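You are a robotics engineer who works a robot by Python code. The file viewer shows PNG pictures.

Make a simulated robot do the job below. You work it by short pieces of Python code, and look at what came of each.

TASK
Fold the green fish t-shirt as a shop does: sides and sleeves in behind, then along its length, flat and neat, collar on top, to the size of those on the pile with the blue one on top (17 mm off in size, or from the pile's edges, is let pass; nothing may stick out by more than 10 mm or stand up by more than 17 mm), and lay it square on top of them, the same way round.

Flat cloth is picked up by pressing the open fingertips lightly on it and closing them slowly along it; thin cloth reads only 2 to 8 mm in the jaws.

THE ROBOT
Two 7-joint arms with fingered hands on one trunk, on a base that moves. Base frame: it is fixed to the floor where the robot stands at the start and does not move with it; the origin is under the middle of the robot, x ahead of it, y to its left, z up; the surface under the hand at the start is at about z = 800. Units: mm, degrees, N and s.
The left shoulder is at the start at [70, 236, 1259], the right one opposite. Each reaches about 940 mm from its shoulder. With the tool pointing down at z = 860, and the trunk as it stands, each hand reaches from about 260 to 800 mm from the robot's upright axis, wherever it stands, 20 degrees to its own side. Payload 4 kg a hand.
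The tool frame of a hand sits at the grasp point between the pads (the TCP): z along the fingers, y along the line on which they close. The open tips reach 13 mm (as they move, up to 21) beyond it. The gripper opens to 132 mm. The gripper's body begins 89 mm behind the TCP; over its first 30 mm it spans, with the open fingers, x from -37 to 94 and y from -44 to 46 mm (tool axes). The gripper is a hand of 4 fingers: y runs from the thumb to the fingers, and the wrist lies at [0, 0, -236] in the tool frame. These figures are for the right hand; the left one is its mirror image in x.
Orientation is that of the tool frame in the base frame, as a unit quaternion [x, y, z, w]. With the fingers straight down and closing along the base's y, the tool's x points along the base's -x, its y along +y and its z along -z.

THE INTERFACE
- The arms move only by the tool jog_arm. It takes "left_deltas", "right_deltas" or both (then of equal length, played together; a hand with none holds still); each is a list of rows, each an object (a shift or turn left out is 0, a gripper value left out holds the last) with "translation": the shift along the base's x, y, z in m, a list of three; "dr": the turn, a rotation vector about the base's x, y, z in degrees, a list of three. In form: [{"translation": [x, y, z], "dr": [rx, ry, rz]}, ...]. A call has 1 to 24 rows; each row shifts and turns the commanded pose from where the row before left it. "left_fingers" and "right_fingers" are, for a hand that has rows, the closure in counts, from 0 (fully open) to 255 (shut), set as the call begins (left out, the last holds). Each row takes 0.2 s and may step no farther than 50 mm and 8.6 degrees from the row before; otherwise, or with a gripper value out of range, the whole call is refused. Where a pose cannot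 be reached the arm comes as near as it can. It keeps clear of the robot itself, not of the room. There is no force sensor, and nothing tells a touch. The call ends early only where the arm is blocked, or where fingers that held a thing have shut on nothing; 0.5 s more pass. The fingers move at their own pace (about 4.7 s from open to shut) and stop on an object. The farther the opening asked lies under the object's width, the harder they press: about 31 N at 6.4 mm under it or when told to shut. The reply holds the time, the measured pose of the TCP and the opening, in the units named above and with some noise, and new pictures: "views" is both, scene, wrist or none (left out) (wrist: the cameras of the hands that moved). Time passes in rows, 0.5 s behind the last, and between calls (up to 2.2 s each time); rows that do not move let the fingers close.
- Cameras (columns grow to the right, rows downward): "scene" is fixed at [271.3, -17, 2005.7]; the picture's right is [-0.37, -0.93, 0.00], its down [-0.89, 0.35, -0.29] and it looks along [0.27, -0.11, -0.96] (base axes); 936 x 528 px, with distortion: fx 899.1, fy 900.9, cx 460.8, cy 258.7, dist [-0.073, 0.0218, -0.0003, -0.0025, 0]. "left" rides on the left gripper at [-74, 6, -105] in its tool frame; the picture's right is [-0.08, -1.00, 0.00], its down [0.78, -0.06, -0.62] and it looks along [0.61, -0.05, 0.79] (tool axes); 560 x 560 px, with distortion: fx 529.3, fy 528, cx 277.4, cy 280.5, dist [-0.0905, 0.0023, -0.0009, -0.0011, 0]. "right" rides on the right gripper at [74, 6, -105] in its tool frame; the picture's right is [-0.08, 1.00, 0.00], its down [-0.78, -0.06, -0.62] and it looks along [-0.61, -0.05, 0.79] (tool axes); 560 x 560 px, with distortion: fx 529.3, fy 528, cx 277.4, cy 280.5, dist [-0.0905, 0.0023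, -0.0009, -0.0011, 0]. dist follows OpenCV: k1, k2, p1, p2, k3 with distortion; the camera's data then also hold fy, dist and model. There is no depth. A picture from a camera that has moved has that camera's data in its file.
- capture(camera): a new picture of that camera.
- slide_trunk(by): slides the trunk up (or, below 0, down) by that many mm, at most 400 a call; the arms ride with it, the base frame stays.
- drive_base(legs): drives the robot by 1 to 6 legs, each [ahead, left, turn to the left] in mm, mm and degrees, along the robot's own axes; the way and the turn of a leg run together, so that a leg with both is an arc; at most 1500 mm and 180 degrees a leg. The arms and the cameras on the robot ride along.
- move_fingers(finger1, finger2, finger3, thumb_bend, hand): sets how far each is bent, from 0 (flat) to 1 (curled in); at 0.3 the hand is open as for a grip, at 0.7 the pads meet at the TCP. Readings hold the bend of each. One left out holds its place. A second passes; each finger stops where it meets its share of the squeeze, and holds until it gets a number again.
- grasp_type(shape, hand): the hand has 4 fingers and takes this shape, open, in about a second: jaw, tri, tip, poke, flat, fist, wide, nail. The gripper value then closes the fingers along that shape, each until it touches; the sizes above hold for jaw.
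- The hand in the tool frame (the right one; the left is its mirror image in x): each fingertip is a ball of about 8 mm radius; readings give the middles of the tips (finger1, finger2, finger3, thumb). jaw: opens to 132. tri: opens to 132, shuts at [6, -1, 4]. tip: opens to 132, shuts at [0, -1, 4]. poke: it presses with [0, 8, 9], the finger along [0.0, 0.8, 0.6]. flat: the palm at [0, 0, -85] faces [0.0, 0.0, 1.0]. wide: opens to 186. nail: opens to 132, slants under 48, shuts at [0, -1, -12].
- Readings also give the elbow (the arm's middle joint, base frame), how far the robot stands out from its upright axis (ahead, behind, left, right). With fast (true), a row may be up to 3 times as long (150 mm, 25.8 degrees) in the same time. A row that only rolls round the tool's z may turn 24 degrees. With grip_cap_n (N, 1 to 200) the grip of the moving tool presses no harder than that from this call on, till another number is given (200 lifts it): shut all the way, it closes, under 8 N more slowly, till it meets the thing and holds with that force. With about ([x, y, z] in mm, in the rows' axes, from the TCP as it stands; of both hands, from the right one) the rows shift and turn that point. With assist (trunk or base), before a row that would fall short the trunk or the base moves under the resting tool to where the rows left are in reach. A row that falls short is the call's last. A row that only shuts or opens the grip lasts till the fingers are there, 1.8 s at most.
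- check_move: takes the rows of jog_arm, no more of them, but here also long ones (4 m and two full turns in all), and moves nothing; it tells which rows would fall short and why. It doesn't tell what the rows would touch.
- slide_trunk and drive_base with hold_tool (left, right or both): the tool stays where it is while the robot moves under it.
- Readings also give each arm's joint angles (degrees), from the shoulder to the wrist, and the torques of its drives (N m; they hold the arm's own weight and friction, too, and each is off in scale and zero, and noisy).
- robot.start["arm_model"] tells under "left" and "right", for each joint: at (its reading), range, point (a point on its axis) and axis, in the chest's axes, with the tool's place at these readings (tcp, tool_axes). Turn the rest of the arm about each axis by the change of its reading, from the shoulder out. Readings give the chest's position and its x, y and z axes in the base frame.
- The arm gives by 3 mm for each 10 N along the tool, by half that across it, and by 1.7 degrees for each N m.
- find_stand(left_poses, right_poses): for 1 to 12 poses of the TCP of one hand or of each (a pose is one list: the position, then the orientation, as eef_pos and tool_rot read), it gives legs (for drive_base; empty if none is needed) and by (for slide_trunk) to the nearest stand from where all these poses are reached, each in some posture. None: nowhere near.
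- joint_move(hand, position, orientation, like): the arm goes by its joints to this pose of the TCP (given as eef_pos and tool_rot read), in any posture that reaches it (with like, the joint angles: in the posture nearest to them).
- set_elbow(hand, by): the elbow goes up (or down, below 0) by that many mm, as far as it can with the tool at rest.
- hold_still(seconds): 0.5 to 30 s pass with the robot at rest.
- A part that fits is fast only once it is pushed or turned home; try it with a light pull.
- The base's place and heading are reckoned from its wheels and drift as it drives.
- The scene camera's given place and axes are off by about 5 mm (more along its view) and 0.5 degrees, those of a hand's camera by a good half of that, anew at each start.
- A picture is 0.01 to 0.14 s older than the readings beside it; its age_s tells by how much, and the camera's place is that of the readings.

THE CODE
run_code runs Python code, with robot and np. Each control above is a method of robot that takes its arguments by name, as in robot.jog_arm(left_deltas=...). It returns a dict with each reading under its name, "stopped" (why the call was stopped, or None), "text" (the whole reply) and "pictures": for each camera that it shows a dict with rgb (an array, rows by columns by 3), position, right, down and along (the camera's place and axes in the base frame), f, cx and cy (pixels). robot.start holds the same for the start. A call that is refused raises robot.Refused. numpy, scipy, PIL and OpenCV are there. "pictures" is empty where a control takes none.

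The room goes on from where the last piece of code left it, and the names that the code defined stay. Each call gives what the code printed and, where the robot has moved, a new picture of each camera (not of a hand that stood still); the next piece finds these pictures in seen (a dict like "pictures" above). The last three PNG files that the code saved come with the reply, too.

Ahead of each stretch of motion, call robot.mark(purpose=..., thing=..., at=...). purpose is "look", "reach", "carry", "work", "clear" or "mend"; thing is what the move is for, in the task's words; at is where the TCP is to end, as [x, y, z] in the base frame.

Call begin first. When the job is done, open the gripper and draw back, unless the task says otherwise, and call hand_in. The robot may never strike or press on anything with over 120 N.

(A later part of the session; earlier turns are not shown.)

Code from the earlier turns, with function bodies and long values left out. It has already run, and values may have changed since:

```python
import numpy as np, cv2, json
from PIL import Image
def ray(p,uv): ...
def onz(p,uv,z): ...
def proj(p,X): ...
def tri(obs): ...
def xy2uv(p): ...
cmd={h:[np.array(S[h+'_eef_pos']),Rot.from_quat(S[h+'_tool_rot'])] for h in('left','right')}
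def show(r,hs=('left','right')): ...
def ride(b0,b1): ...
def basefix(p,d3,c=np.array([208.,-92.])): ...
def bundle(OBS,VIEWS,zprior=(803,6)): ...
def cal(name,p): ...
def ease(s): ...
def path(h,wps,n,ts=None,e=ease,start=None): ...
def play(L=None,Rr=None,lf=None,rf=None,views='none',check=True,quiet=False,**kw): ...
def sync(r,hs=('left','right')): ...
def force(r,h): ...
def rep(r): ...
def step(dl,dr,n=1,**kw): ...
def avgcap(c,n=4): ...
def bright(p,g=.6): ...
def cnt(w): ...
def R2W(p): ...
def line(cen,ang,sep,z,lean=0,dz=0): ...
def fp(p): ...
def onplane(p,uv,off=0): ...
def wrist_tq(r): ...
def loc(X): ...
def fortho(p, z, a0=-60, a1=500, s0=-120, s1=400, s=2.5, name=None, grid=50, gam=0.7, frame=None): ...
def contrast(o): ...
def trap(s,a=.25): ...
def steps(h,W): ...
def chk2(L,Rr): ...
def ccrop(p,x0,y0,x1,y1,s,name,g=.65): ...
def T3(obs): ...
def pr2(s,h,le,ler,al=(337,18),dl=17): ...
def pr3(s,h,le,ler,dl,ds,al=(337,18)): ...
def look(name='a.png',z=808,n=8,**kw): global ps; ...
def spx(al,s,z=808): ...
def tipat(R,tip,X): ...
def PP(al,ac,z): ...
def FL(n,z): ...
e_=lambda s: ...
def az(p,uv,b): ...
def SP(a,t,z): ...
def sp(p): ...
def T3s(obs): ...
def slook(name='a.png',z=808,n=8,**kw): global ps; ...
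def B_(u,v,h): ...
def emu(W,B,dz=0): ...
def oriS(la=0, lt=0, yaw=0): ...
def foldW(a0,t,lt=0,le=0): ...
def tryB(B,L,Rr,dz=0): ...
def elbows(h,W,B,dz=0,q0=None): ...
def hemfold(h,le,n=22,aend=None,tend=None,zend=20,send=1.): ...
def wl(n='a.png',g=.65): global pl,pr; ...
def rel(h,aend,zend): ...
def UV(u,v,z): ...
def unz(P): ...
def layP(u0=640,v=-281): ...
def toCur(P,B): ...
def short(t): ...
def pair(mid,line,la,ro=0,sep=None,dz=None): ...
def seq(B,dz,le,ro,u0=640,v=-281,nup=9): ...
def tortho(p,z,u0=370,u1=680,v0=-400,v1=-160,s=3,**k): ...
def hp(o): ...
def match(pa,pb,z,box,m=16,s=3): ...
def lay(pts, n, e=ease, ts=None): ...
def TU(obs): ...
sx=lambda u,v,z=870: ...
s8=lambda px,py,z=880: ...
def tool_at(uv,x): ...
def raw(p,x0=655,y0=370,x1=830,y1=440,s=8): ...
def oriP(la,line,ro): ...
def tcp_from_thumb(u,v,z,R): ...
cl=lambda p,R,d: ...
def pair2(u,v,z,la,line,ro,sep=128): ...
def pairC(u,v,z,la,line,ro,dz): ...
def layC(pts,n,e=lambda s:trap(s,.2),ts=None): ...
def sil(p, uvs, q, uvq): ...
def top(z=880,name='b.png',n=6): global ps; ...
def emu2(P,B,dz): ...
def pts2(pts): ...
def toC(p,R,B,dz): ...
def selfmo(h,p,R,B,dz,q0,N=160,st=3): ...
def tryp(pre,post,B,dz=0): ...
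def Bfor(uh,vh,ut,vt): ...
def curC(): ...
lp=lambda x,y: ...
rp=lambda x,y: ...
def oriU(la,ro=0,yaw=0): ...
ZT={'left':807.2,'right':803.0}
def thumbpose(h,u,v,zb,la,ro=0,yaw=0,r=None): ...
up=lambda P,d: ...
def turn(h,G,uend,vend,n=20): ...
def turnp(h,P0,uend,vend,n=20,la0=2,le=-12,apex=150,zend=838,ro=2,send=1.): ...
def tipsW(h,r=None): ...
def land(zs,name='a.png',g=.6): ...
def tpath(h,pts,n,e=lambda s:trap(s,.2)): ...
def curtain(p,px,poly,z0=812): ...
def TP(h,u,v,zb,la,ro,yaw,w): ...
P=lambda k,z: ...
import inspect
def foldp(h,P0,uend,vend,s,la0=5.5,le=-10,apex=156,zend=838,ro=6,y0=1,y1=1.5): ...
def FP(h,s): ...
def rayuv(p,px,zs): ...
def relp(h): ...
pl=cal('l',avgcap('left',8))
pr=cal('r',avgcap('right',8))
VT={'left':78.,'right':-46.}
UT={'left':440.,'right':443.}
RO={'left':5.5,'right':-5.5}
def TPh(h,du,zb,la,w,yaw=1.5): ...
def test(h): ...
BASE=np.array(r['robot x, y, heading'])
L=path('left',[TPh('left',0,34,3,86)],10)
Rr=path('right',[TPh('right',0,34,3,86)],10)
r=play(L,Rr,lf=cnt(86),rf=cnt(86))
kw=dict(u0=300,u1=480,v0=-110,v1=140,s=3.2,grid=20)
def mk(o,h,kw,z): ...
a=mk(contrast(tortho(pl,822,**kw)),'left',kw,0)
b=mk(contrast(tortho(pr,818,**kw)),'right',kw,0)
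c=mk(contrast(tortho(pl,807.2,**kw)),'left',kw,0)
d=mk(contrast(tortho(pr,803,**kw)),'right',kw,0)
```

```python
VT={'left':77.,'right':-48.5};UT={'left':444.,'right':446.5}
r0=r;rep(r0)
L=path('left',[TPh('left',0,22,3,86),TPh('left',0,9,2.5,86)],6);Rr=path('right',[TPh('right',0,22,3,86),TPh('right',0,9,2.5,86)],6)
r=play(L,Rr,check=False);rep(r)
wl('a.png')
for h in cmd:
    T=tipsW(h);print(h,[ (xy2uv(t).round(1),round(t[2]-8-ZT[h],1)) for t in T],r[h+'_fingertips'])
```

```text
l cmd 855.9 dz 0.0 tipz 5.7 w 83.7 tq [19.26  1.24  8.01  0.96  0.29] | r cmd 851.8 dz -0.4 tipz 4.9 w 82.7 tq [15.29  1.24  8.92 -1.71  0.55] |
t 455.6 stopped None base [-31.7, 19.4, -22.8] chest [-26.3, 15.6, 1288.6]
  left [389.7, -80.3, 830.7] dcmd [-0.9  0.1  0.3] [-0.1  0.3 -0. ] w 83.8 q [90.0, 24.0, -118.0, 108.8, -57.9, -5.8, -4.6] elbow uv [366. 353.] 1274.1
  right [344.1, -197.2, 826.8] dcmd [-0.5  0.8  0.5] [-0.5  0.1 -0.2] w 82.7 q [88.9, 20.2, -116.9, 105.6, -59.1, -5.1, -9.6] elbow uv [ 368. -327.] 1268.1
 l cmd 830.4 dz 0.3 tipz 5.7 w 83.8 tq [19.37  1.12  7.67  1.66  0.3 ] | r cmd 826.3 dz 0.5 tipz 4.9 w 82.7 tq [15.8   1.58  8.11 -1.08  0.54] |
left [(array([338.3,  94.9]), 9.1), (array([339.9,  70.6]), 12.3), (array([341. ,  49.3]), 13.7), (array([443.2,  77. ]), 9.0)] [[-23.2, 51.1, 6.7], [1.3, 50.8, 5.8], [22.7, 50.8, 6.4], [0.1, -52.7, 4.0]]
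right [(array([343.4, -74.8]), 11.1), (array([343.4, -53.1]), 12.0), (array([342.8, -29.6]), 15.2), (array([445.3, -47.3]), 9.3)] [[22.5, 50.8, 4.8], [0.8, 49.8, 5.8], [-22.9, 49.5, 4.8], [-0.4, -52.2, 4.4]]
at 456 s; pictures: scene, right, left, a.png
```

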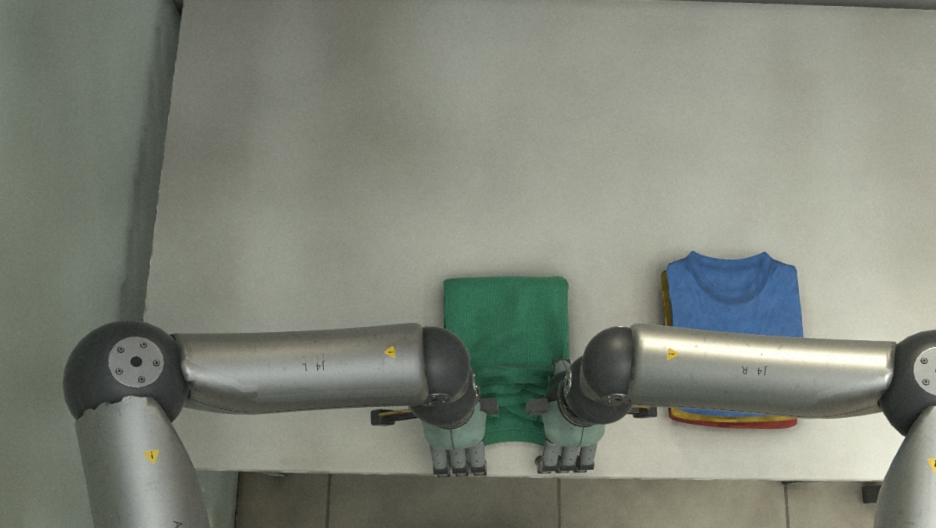

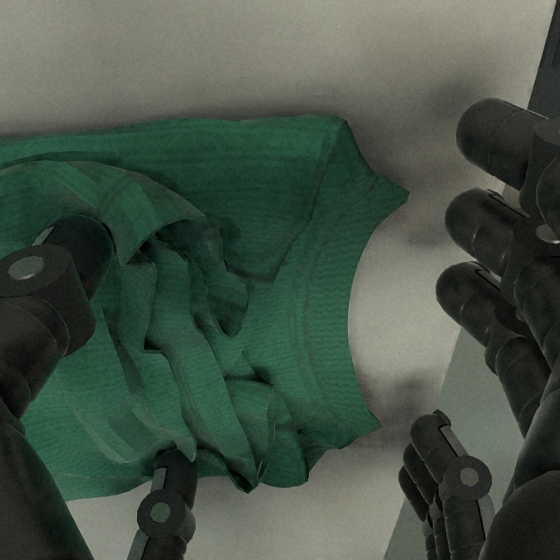

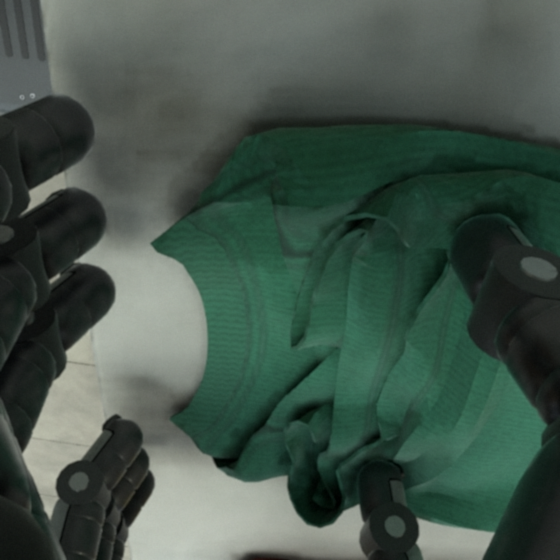

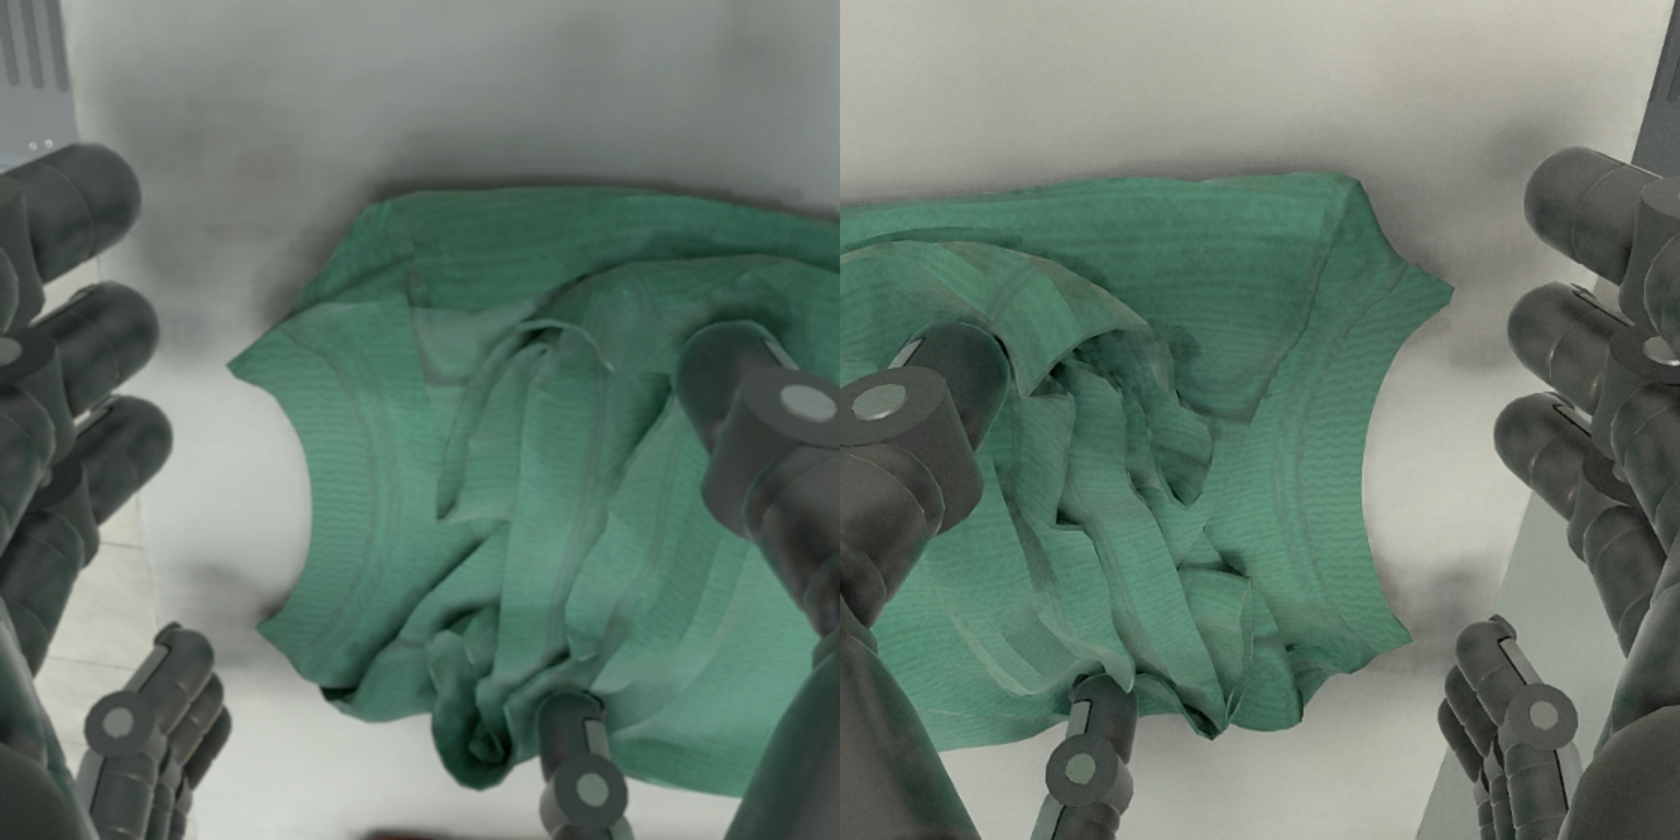

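```python
WW={'left':85.5,'right':85.}
def dragp(h,K): return [TPh(h,du,zb,la,WW[h]) for du,zb,la in K]
K=[(0,7.5,2.5),(-.5,6.3,2.5),(-4,6,2.3),(-10,6,2),(-17,6,1.5),(-22,6,1),(-24,6,.8)]
robot.mark(purpose='work',thing='green fish t-shirt',at=[float(x) for x in TPh('left',-52,6,-21,86)[0]])
r=play(dragp('left',K),dragp('right',K),check=False);rep(r)
wl('a.png')
ps=cal('s',avgcap('scene',5))
o=contrast(tortho(ps,815,u0=260,u1=650,v0=-180,v1=220,s=2.5))
Image.fromarray(o).save('b.png')
for h in cmd:
    T=tipsW(h);print(h,[ (xy2uv(t).round(1),round(t[2]-8-ZT[h],1)) for t in T],r[h+'_fingertips'])
```

```text
t 457.9 stopped None base [-31.7, 19.4, -22.8] chest [-26.3, 15.7, 1287.5]
  left [367.2, -71.6, 826.4] dcmd [-1.3 -0.4  0.5] [-0.3 -0.   0.1] w 86.6 q [90.0, 24.2, -119.7, 114.3, -56.7, -11.2, -0.7] elbow uv [365. 355.] 1271.9
  right [322.3, -187.6, 822.5] dcmd [-0.5  1.3  0.8] [-0.3  0.2 -0.4] w 85.1 q [88.7, 20.5, -118.1, 110.8, -58.2, -9.9, -5.6] elbow uv [ 368. -329.] 1266.2
 l cmd 825.9 dz 0.5 tipz 5.6 w 86.6 tq [18.26  0.9   6.86  2.34  0.15] | r cmd 821.7 dz 0.8 tipz 4.5 w 85.1 tq [14.87  1.43  8.19 -0.68  0.42] |
left [(array([314.4,  94.2]), 2.8), (array([315.9,  69.9]), 6.1), (array([317. ,  48.6]), 7.7), (array([419.2,  77.3]), 7.2)] [[-23.2, 51.1, 6.7], [1.3, 50.8, 5.8], [22.7, 50.8, 6.4], [-0.6, -52.7, 3.4]]
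right [(array([319.6, -74.1]), 5.4), (array([319.7, -52.3]), 6.4), (array([319.1, -28.8]), 9.5), (array([422.6, -47.5]), 8.0)] [[22.5, 50.8, 4.8], [0.8, 49.8, 5.8], [-22.9, 49.5, 4.8], [0.0, -53.1, 2.7]]
at 458 s; pictures: scene, right, left, a.png, b.png
```

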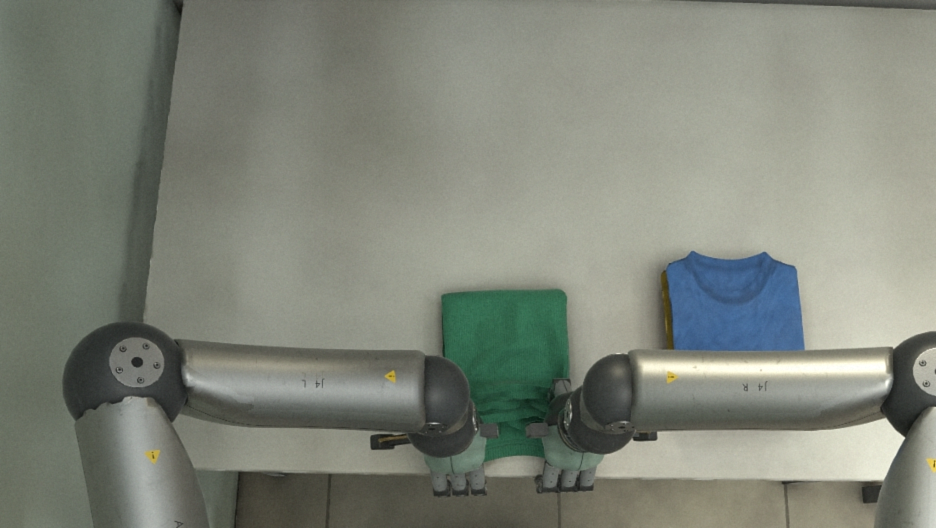

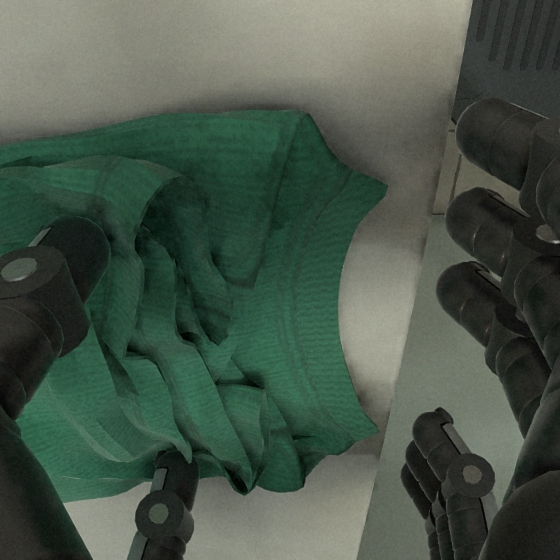

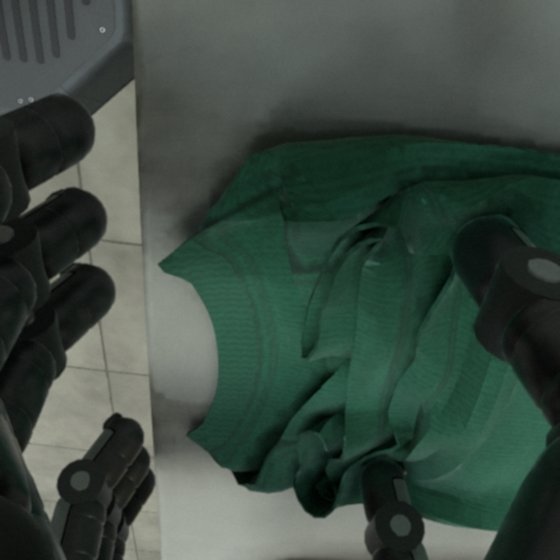

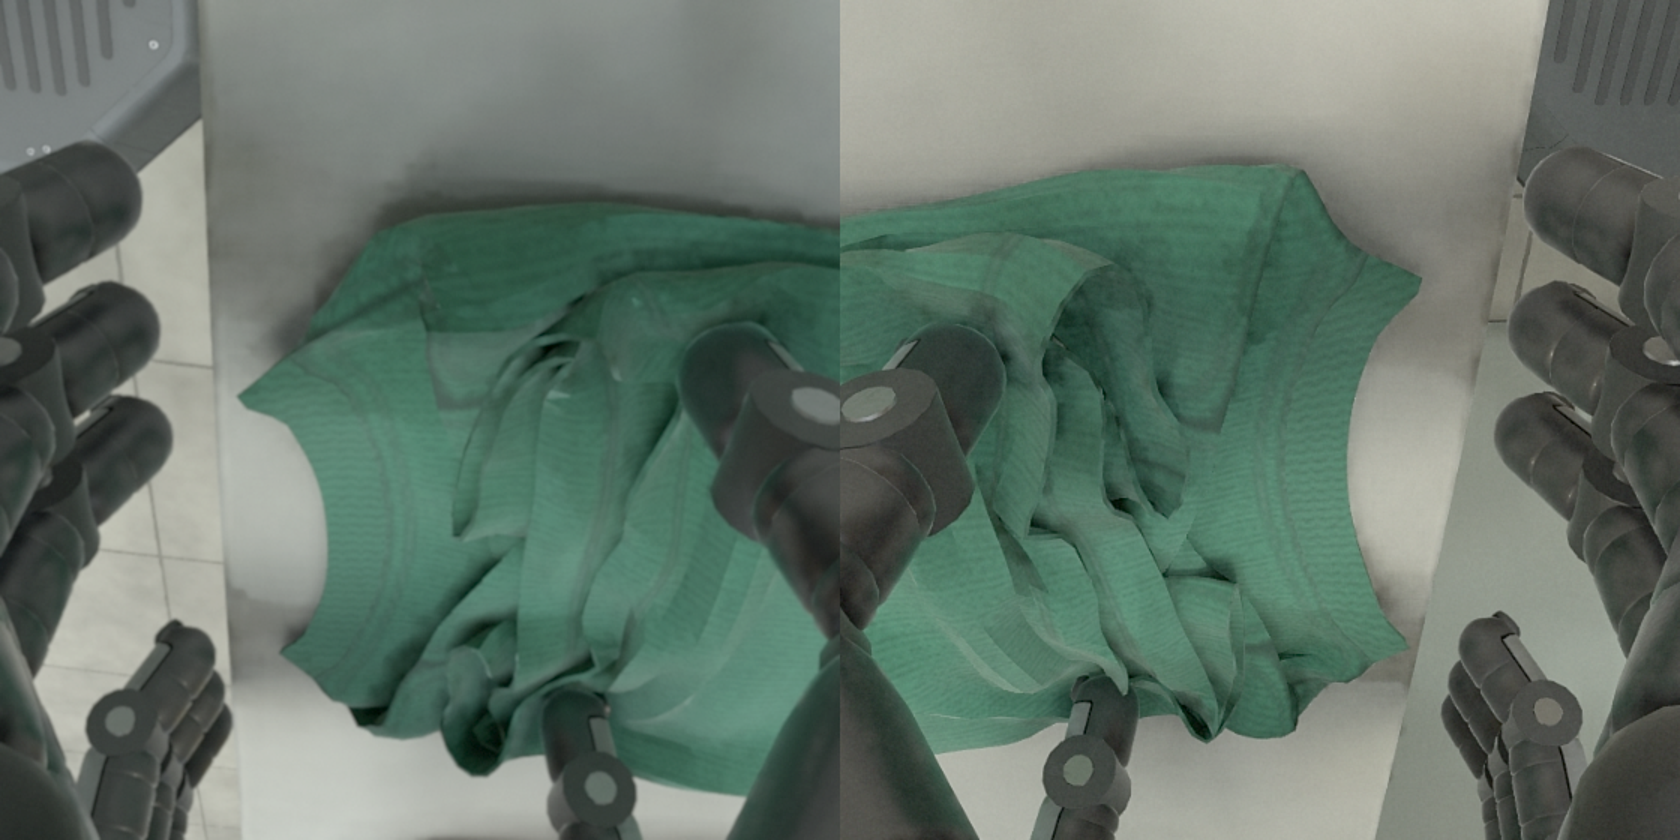

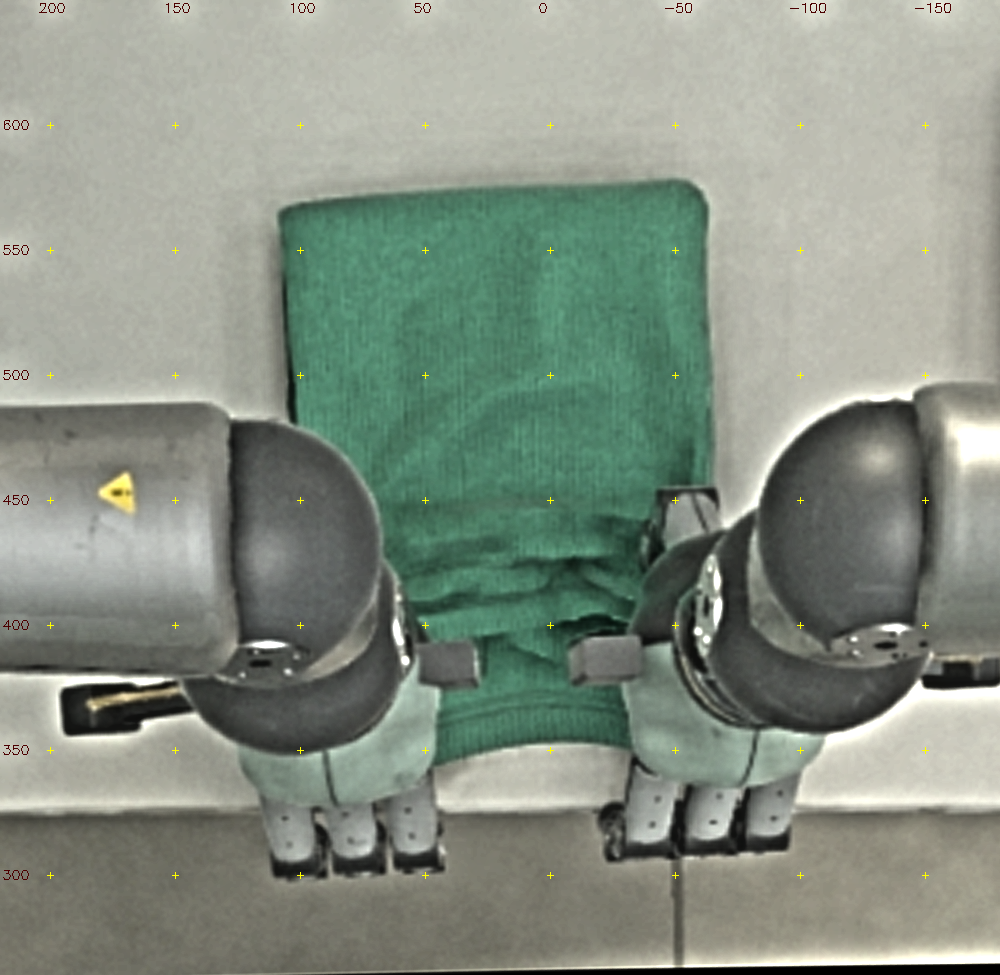

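```python
K=[(-26,6,.3),(-30,6,-1.5),(-35,5.8,-5),(-40,5.8,-9),(-45,5.8,-13),(-49,5.8,-16.5),(-52,5.8,-19),(-53.5,5.8,-20.5),(-54,5.8,-21)]
KR=[(du-3*(i+1)/9,zb-.3,la) for i,(du,zb,la) in enumerate(K)]
L=dragp('left',K);Rr=dragp('right',KR)
for h,W in(('left',L),('right',Rr)):
    print(h,[(round(xy2uv(p+R.apply([0,51,5.5]))[0]),round((p+R.apply([0,51,5.5]))[2]-ZT[h])) for p,R in W])
r=play(L,Rr);rep(r)
wl('a.png')
ps=cal('s',avgcap('scene',5))
o=contrast(tortho(ps,815,u0=260,u1=650,v0=-180,v1=220,s=2.5))
Image.fromarray(o).save('b.png')
for h in cmd:
    T=tipsW(h);print(h,[ (xy2uv(t).round(1),round(t[2]-8-ZT[h],1)) for t in T],r[h+'_fingertips'])
```

```text
left [(315, 13), (311, 10), (306, 3), (302, -4), (299, -11), (296, -17), (295, -21), (294, -24), (294, -25)]
right [(317, 13), (313, 10), (308, 3), (304, -4), (300, -11), (297, -17), (295, -21), (294, -24), (294, -25)]
t 460.2 stopped None base [-31.7, 19.4, -22.8] chest [-26.7, 15.9, 1287.5]
  left [342.0, -60.5, 806.3] dcmd [-0.6  0.   0.4] [-0.2 -0.3  0. ] w 86.6 q [83.9, 18.5, -126.4, 126.1, -59.1, -48.9, 13.6] elbow uv [370. 324.] 1232.9
  right [293.0, -176.1, 802.1] dcmd [-1.1  1.   0.5] [-0.3  0.2 -0.3] w 85.1 q [83.4, 14.0, -125.1, 123.2, -61.8, -46.1, 11.2] elbow uv [ 372. -293.] 1229.7
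 l cmd 805.9 dz 0.4 tipz 5.6 w 86.6 tq [15.68  0.12  5.71  3.49  0.  ] | r cmd 801.6 dz 0.5 tipz 5.0 w 85.1 tq [11.98  0.93  6.77  0.69  0.36] |
left [(array([293.8,  94.8]), -36.3), (array([294. ,  70.5]), -32.6), (array([294.4,  49.2]), -30.7), (array([388.7,  77. ]), 6.5)] [[-23.2, 51.1, 6.7], [1.3, 50.8, 5.8], [22.7, 50.8, 6.4], [0.2, -51.8, 3.7]]
right [(array([294. , -74.9]), -32.9), (array([293.7, -53.2]), -32.1), (array([291.9, -29.7]), -29.6), (array([388.4, -47.7]), 5.2)] [[22.5, 50.8, 4.8], [0.8, 49.8, 5.8], [-22.9, 49.5, 4.8], [-0.1, -52.1, 4.8]]
at 460 s; pictures: scene, right, left, a.png, b.png
```

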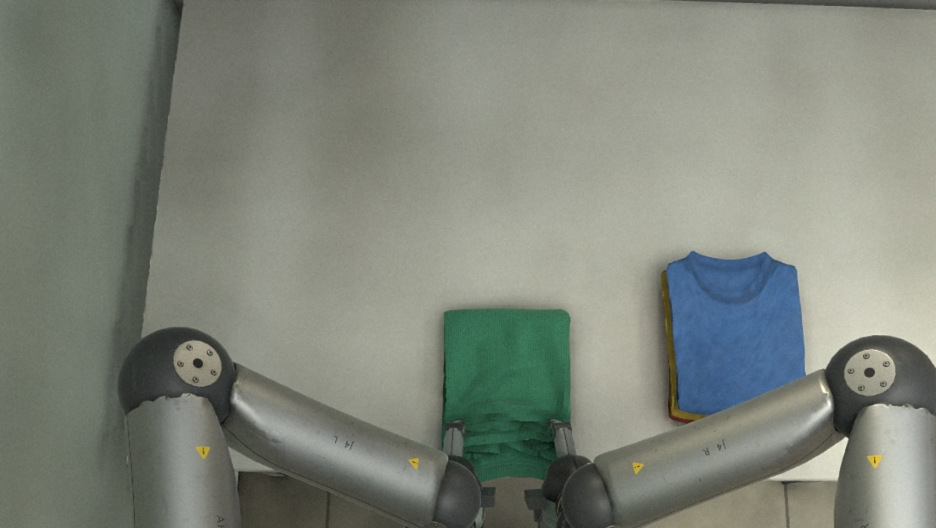

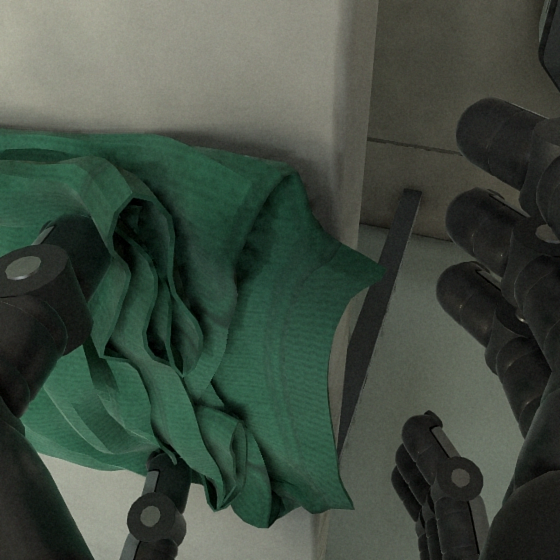

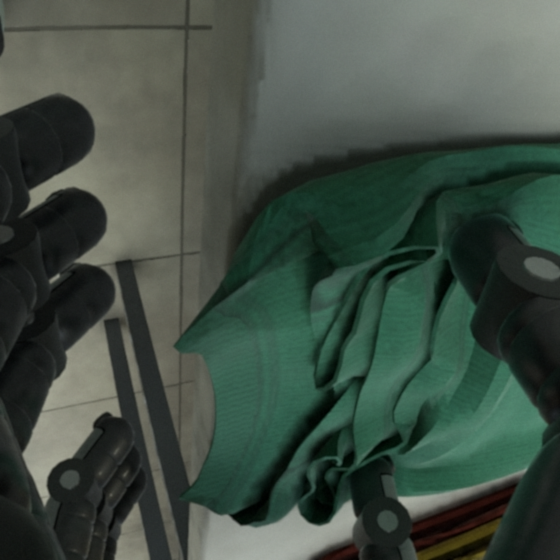

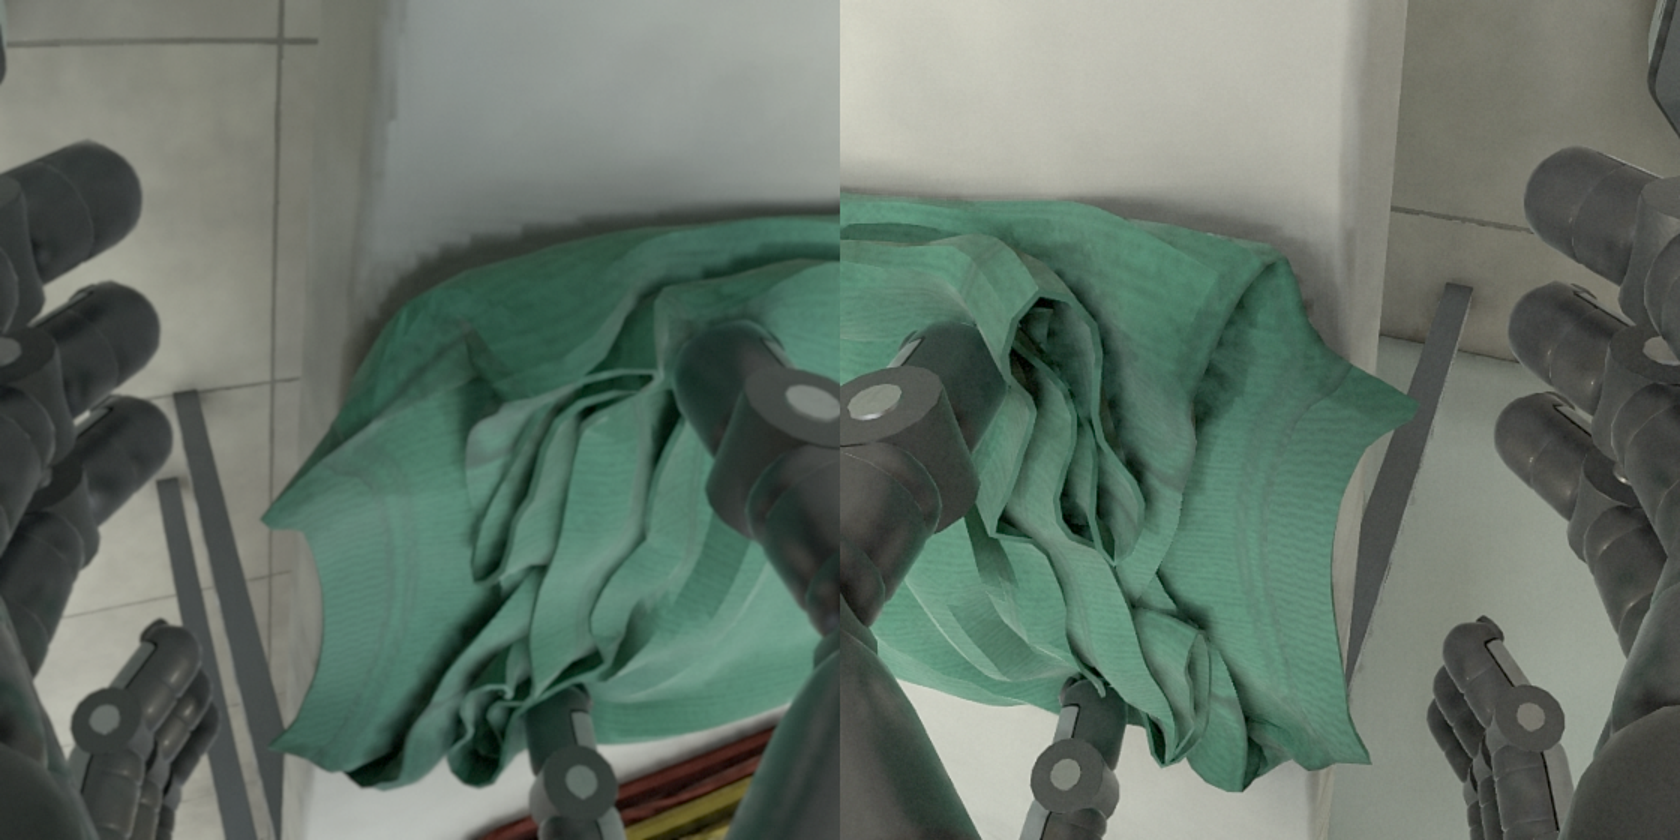

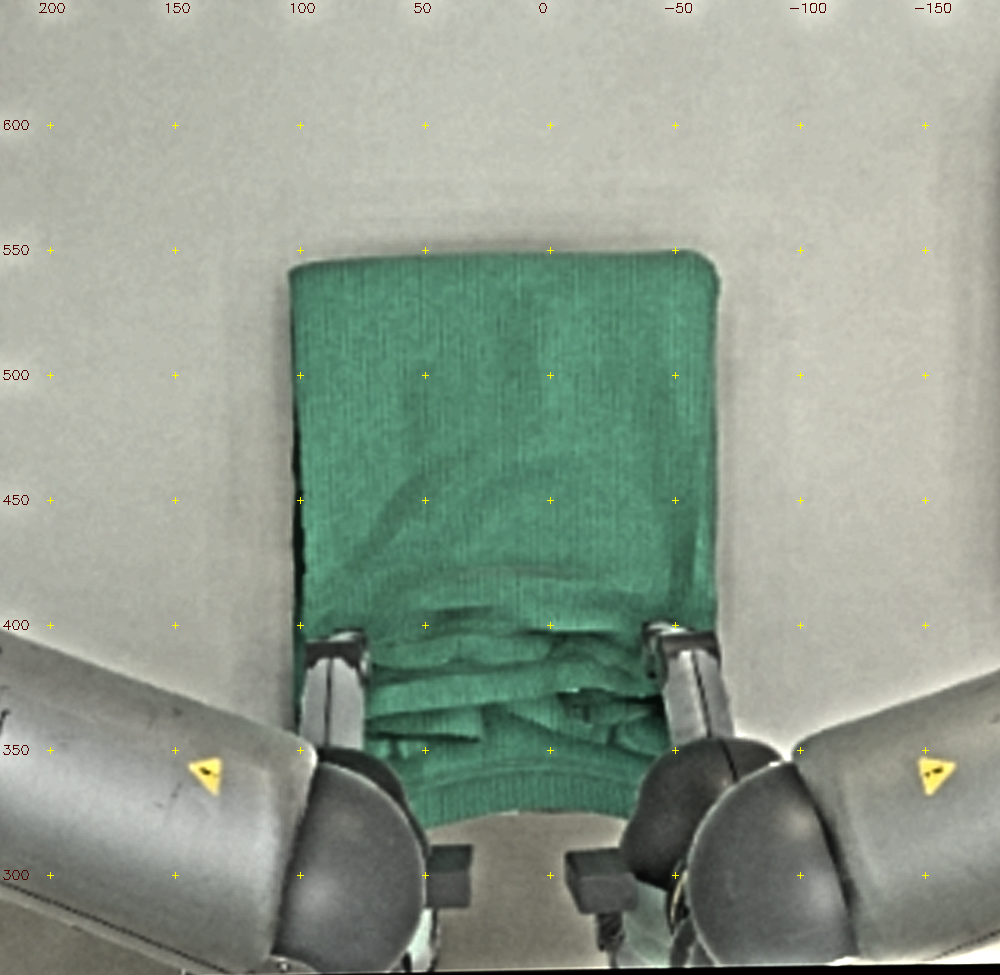

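```python
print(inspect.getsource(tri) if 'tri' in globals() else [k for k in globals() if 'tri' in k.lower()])
def tri2(a,b):
    A=np.zeros((3,3));bb=np.zeros(3)
    for p,px in(a,b):
        d=ray(p,px);d=d/np.linalg.norm(d);M=np.eye(3)-np.outer(d,d);A+=M;bb+=M@np.array(p['position'])
    X=np.linalg.solve(A,bb);return np.r_[xy2uv(X),X[2]].round(1)
print('left tip',tri2((pl,lp(262,521)),(pr,rp(1371,763))))
print('right tip',tri2((pl,lp(270,748)),(pr,rp(1418,407))))
kw=dict(u0=280,u1=440,v0=-110,v1=140,s=3.2,grid=20)
c=mk(contrast(tortho(pl,810,**kw)),'left',kw,0);d=mk(contrast(tortho(pr,806,**kw)),'right',kw,0)
Image.fromarray(np.hstack([c,d])).save('a.png')
```

```text
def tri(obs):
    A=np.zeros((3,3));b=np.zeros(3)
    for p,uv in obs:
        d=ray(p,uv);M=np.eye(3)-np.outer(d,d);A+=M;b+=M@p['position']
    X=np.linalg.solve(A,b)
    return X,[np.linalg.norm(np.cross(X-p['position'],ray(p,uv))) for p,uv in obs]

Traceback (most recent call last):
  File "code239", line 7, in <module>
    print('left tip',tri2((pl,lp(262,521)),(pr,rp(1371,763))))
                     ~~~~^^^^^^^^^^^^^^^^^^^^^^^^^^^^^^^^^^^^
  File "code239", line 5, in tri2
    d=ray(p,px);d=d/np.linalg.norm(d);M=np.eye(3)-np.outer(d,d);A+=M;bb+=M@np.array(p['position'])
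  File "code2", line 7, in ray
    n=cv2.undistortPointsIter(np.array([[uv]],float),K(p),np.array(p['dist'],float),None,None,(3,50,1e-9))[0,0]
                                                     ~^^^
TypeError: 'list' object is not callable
at 460 s; pictures: none, as the robot has not moved
```

```python
print({k:v for k,v in pl.items() if k!='rgb'})
def K(p): return np.array([[p['f'],0,p['cx']],[0,p.get('fy',p['f']),p['cy']],[0,0,1.]])
X=UV(330,60,810);print(onz(pl,proj(pl,X[None])[0],810)-X)
print('left tip',tri2((pl,lp(262,521)),(pr,rp(1371,763))))
print('right tip',tri2((pl,lp(270,748)),(pr,rp(1418,407))))
kw=dict(u0=280,u1=440,v0=-110,v1=140,s=3.2,grid=20)
c=mk(contrast(tortho(pl,810,**kw)),'left',kw,0);d=mk(contrast(tortho(pr,806,**kw)),'right',kw,0)
Image.fromarray(np.hstack([c,d])).save('a.png')
```

```text
{'position': array([332.27204366,  29.31508331, 890.87709931]), 'right': array([ 0.90461756, -0.23771436,  0.3537781 ]), 'down': array([-0.42329629, -0.59818129,  0.68044059]), 'along': array([ 0.04987294, -0.76529147, -0.64174891]), 'f': 529.3, 'cx': 277.4, 'cy': 280.5, 'fy': 528.0, 'dist': array([-0.0905,  0.0023, -0.0009, -0.0011,  0.    ]), 'model': 'radial', 'age_s': 0.116}
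[1.17097443e-11 7.77333753e-12 0.00000000e+00]
left tip [311.7  56.3 814.6]
right tip [314.4 -50.9 805.4]
at 460 s; pictures: a.png
```

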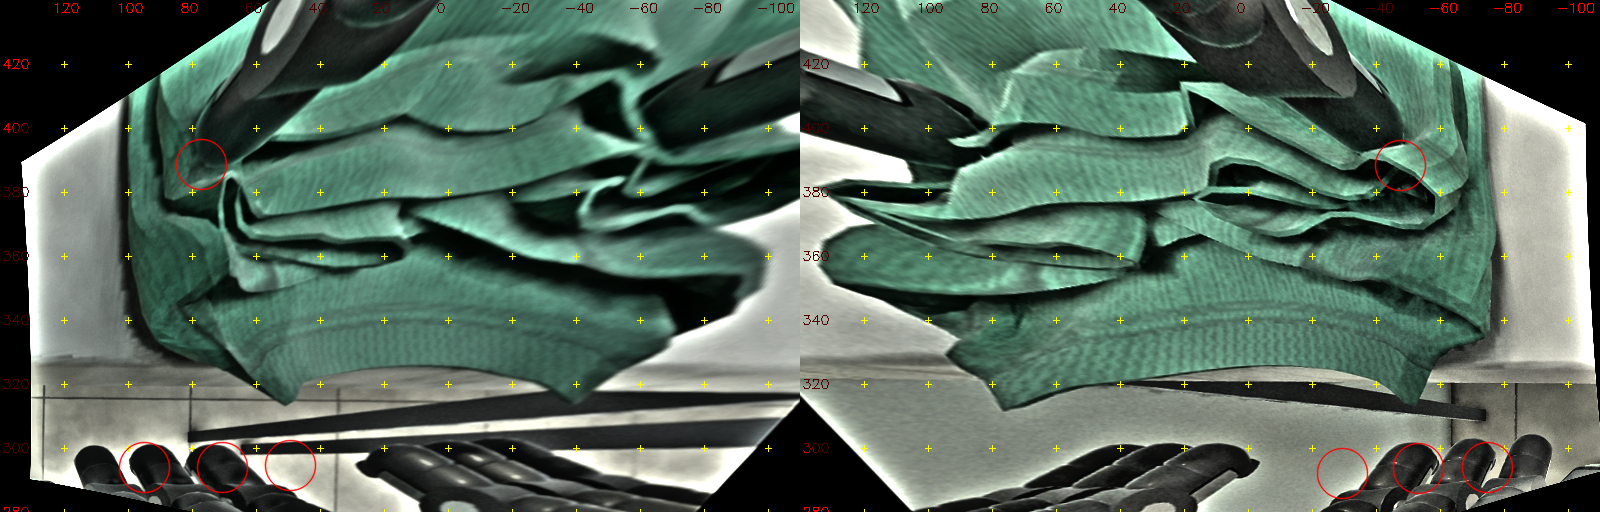

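```python
DU0={'left':-54.,'right':-57.};ZB0={'left':5.8,'right':5.5}
def closep(h,S):
    return [TPh(h,DU0[h]-sh-(WW[h]-w)/2*np.cos(np.radians(la)),ZB0[h]+dz,la,w) for w,la,sh,dz in S]
SA=[(max(41,85.5-5.4*(i+1)),-21,min(6,1.2*(i+1)),0) for i in range(9)]
L=closep('left',SA);Rr=closep('right',SA)
print([tuple(np.r_[xy2uv(p),p[2]].round(1)) for p,_ in L])
robot.mark(purpose='reach',thing='green fish t-shirt',at=[float(x) for x in L[-1][0]])
r=play(L,Rr,lf=cnt(42),rf=cnt(42));rep(r)
wl('a.png')
for h in cmd:
    T=tipsW(h);print(h,[ (xy2uv(t).round(1),round(t[2]-8-ZT[h],1)) for t in T],r[h+'_fingertips'])
```

```text
[(338.5, 75.3, 806.9), (337.3, 75.5, 807.9), (336.1, 75.6, 808.8), (334.9, 75.7, 809.8), (333.7, 75.9, 810.8), (333.7, 76.0, 811.7), (333.7, 76.1, 812.7), (333.7, 76.3, 813.7), (333.7, 76.3, 813.9)]
t 462.4 stopped None base [-31.7, 19.5, -22.8] chest [-27.3, 16.0, 1287.5]
  left [335.4, -56.9, 814.2] dcmd [-2.1  0.3  0.3] [-0.2 -0.1  0. ] w 31.8 q [84.4, 18.1, -125.9, 128.0, -61.6, -48.9, 17.0] elbow uv [372. 321.] 1237.1
  right [287.1, -172.9, 810.6] dcmd [-1.8  0.9  1.1] [-0.2  0.3 -0.3] w 31.5 q [83.9, 13.3, -124.5, 124.9, -64.3, -45.9, 14.5] elbow uv [ 373. -288.] 1233.9
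 l cmd 813.9 dz 0.3 tipz 4.0 w 31.8 tq [16.03  0.11  5.72  3.34 -0.08] | r cmd 809.5 dz 1.1 tipz 4.2 w 31.5 tq [13.48  1.1   6.85 -0.09  0.1 ] |
left [(array([314.9,  97.1]), -14.0), (array([317.1,  74.6]), -12.0), (array([315.7,  51.8]), -10.2), (array([358.1,  77.5]), 6.8)] [[-22.8, 19.2, 3.8], [-0.2, 17.6, 5.0], [22.6, 19.4, 5.2], [-0.5, -27.5, 2.2]]
right [(array([316.9, -74.3]), -13.3), (array([314.9, -50.6]), -12.3), (array([313.2, -27.6]), -8.7), (array([357.9, -47.9]), 6.3)] [[24.1, 19.3, 4.9], [0.3, 19.7, 5.2], [-23.0, 18.9, 3.3], [-0.4, -27.2, 3.2]]
at 462 s; pictures: scene, right, left, a.png
```

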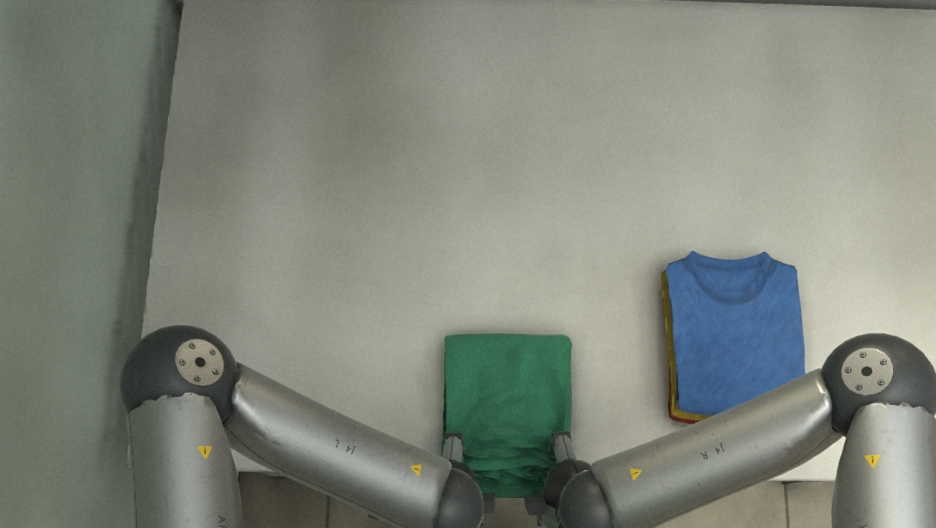

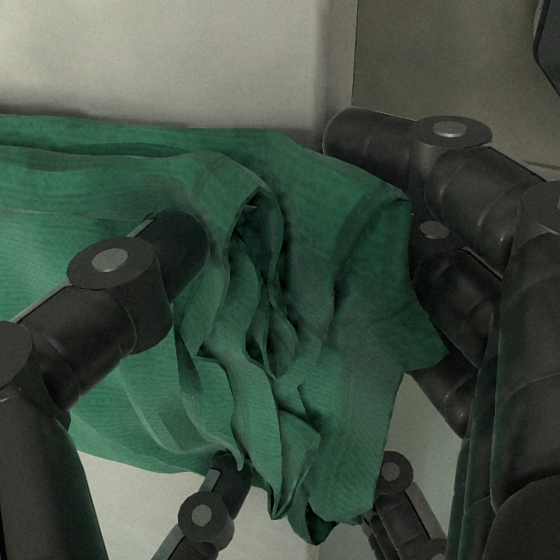

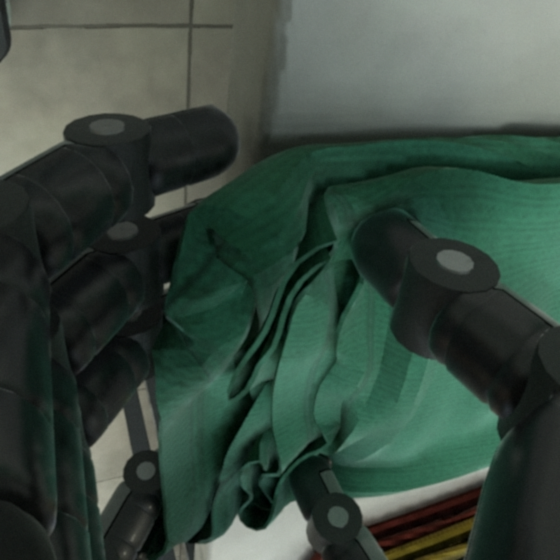

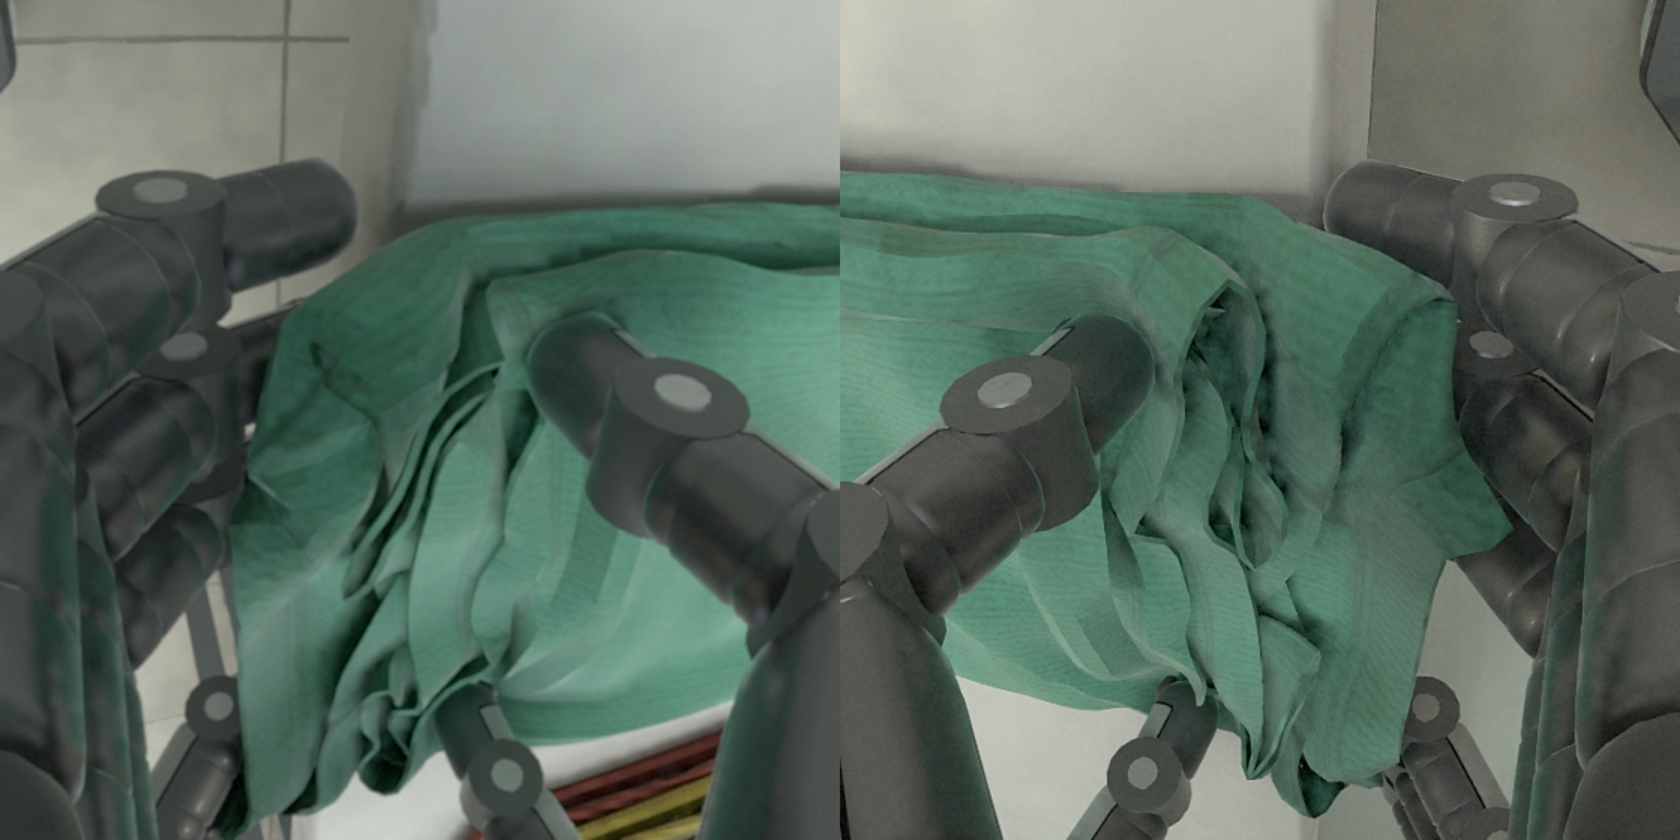

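```python
pl=cal('l',avgcap('left',10));pr=cal('r',avgcap('right',10))
a=Image.fromarray(bright(pl,.5)['rgb']).crop((80,160,280,460)).resize((800,1200),Image.BICUBIC)
b=Image.fromarray(bright(pr,.5)['rgb']).crop((280,260,480,560)).resize((800,1200),Image.BICUBIC)
Image.fromarray(contrast(np.hstack([np.array(a),np.array(b)]))).save('a.png')
ps=cal('s',avgcap('scene',10))
Image.fromarray(contrast(tortho(ps,815,u0=270,u1=420,v0=-100,v1=130,s=5,grid=20))).save('b.png')
```

```text
at 462 s; pictures: a.png, b.png
```

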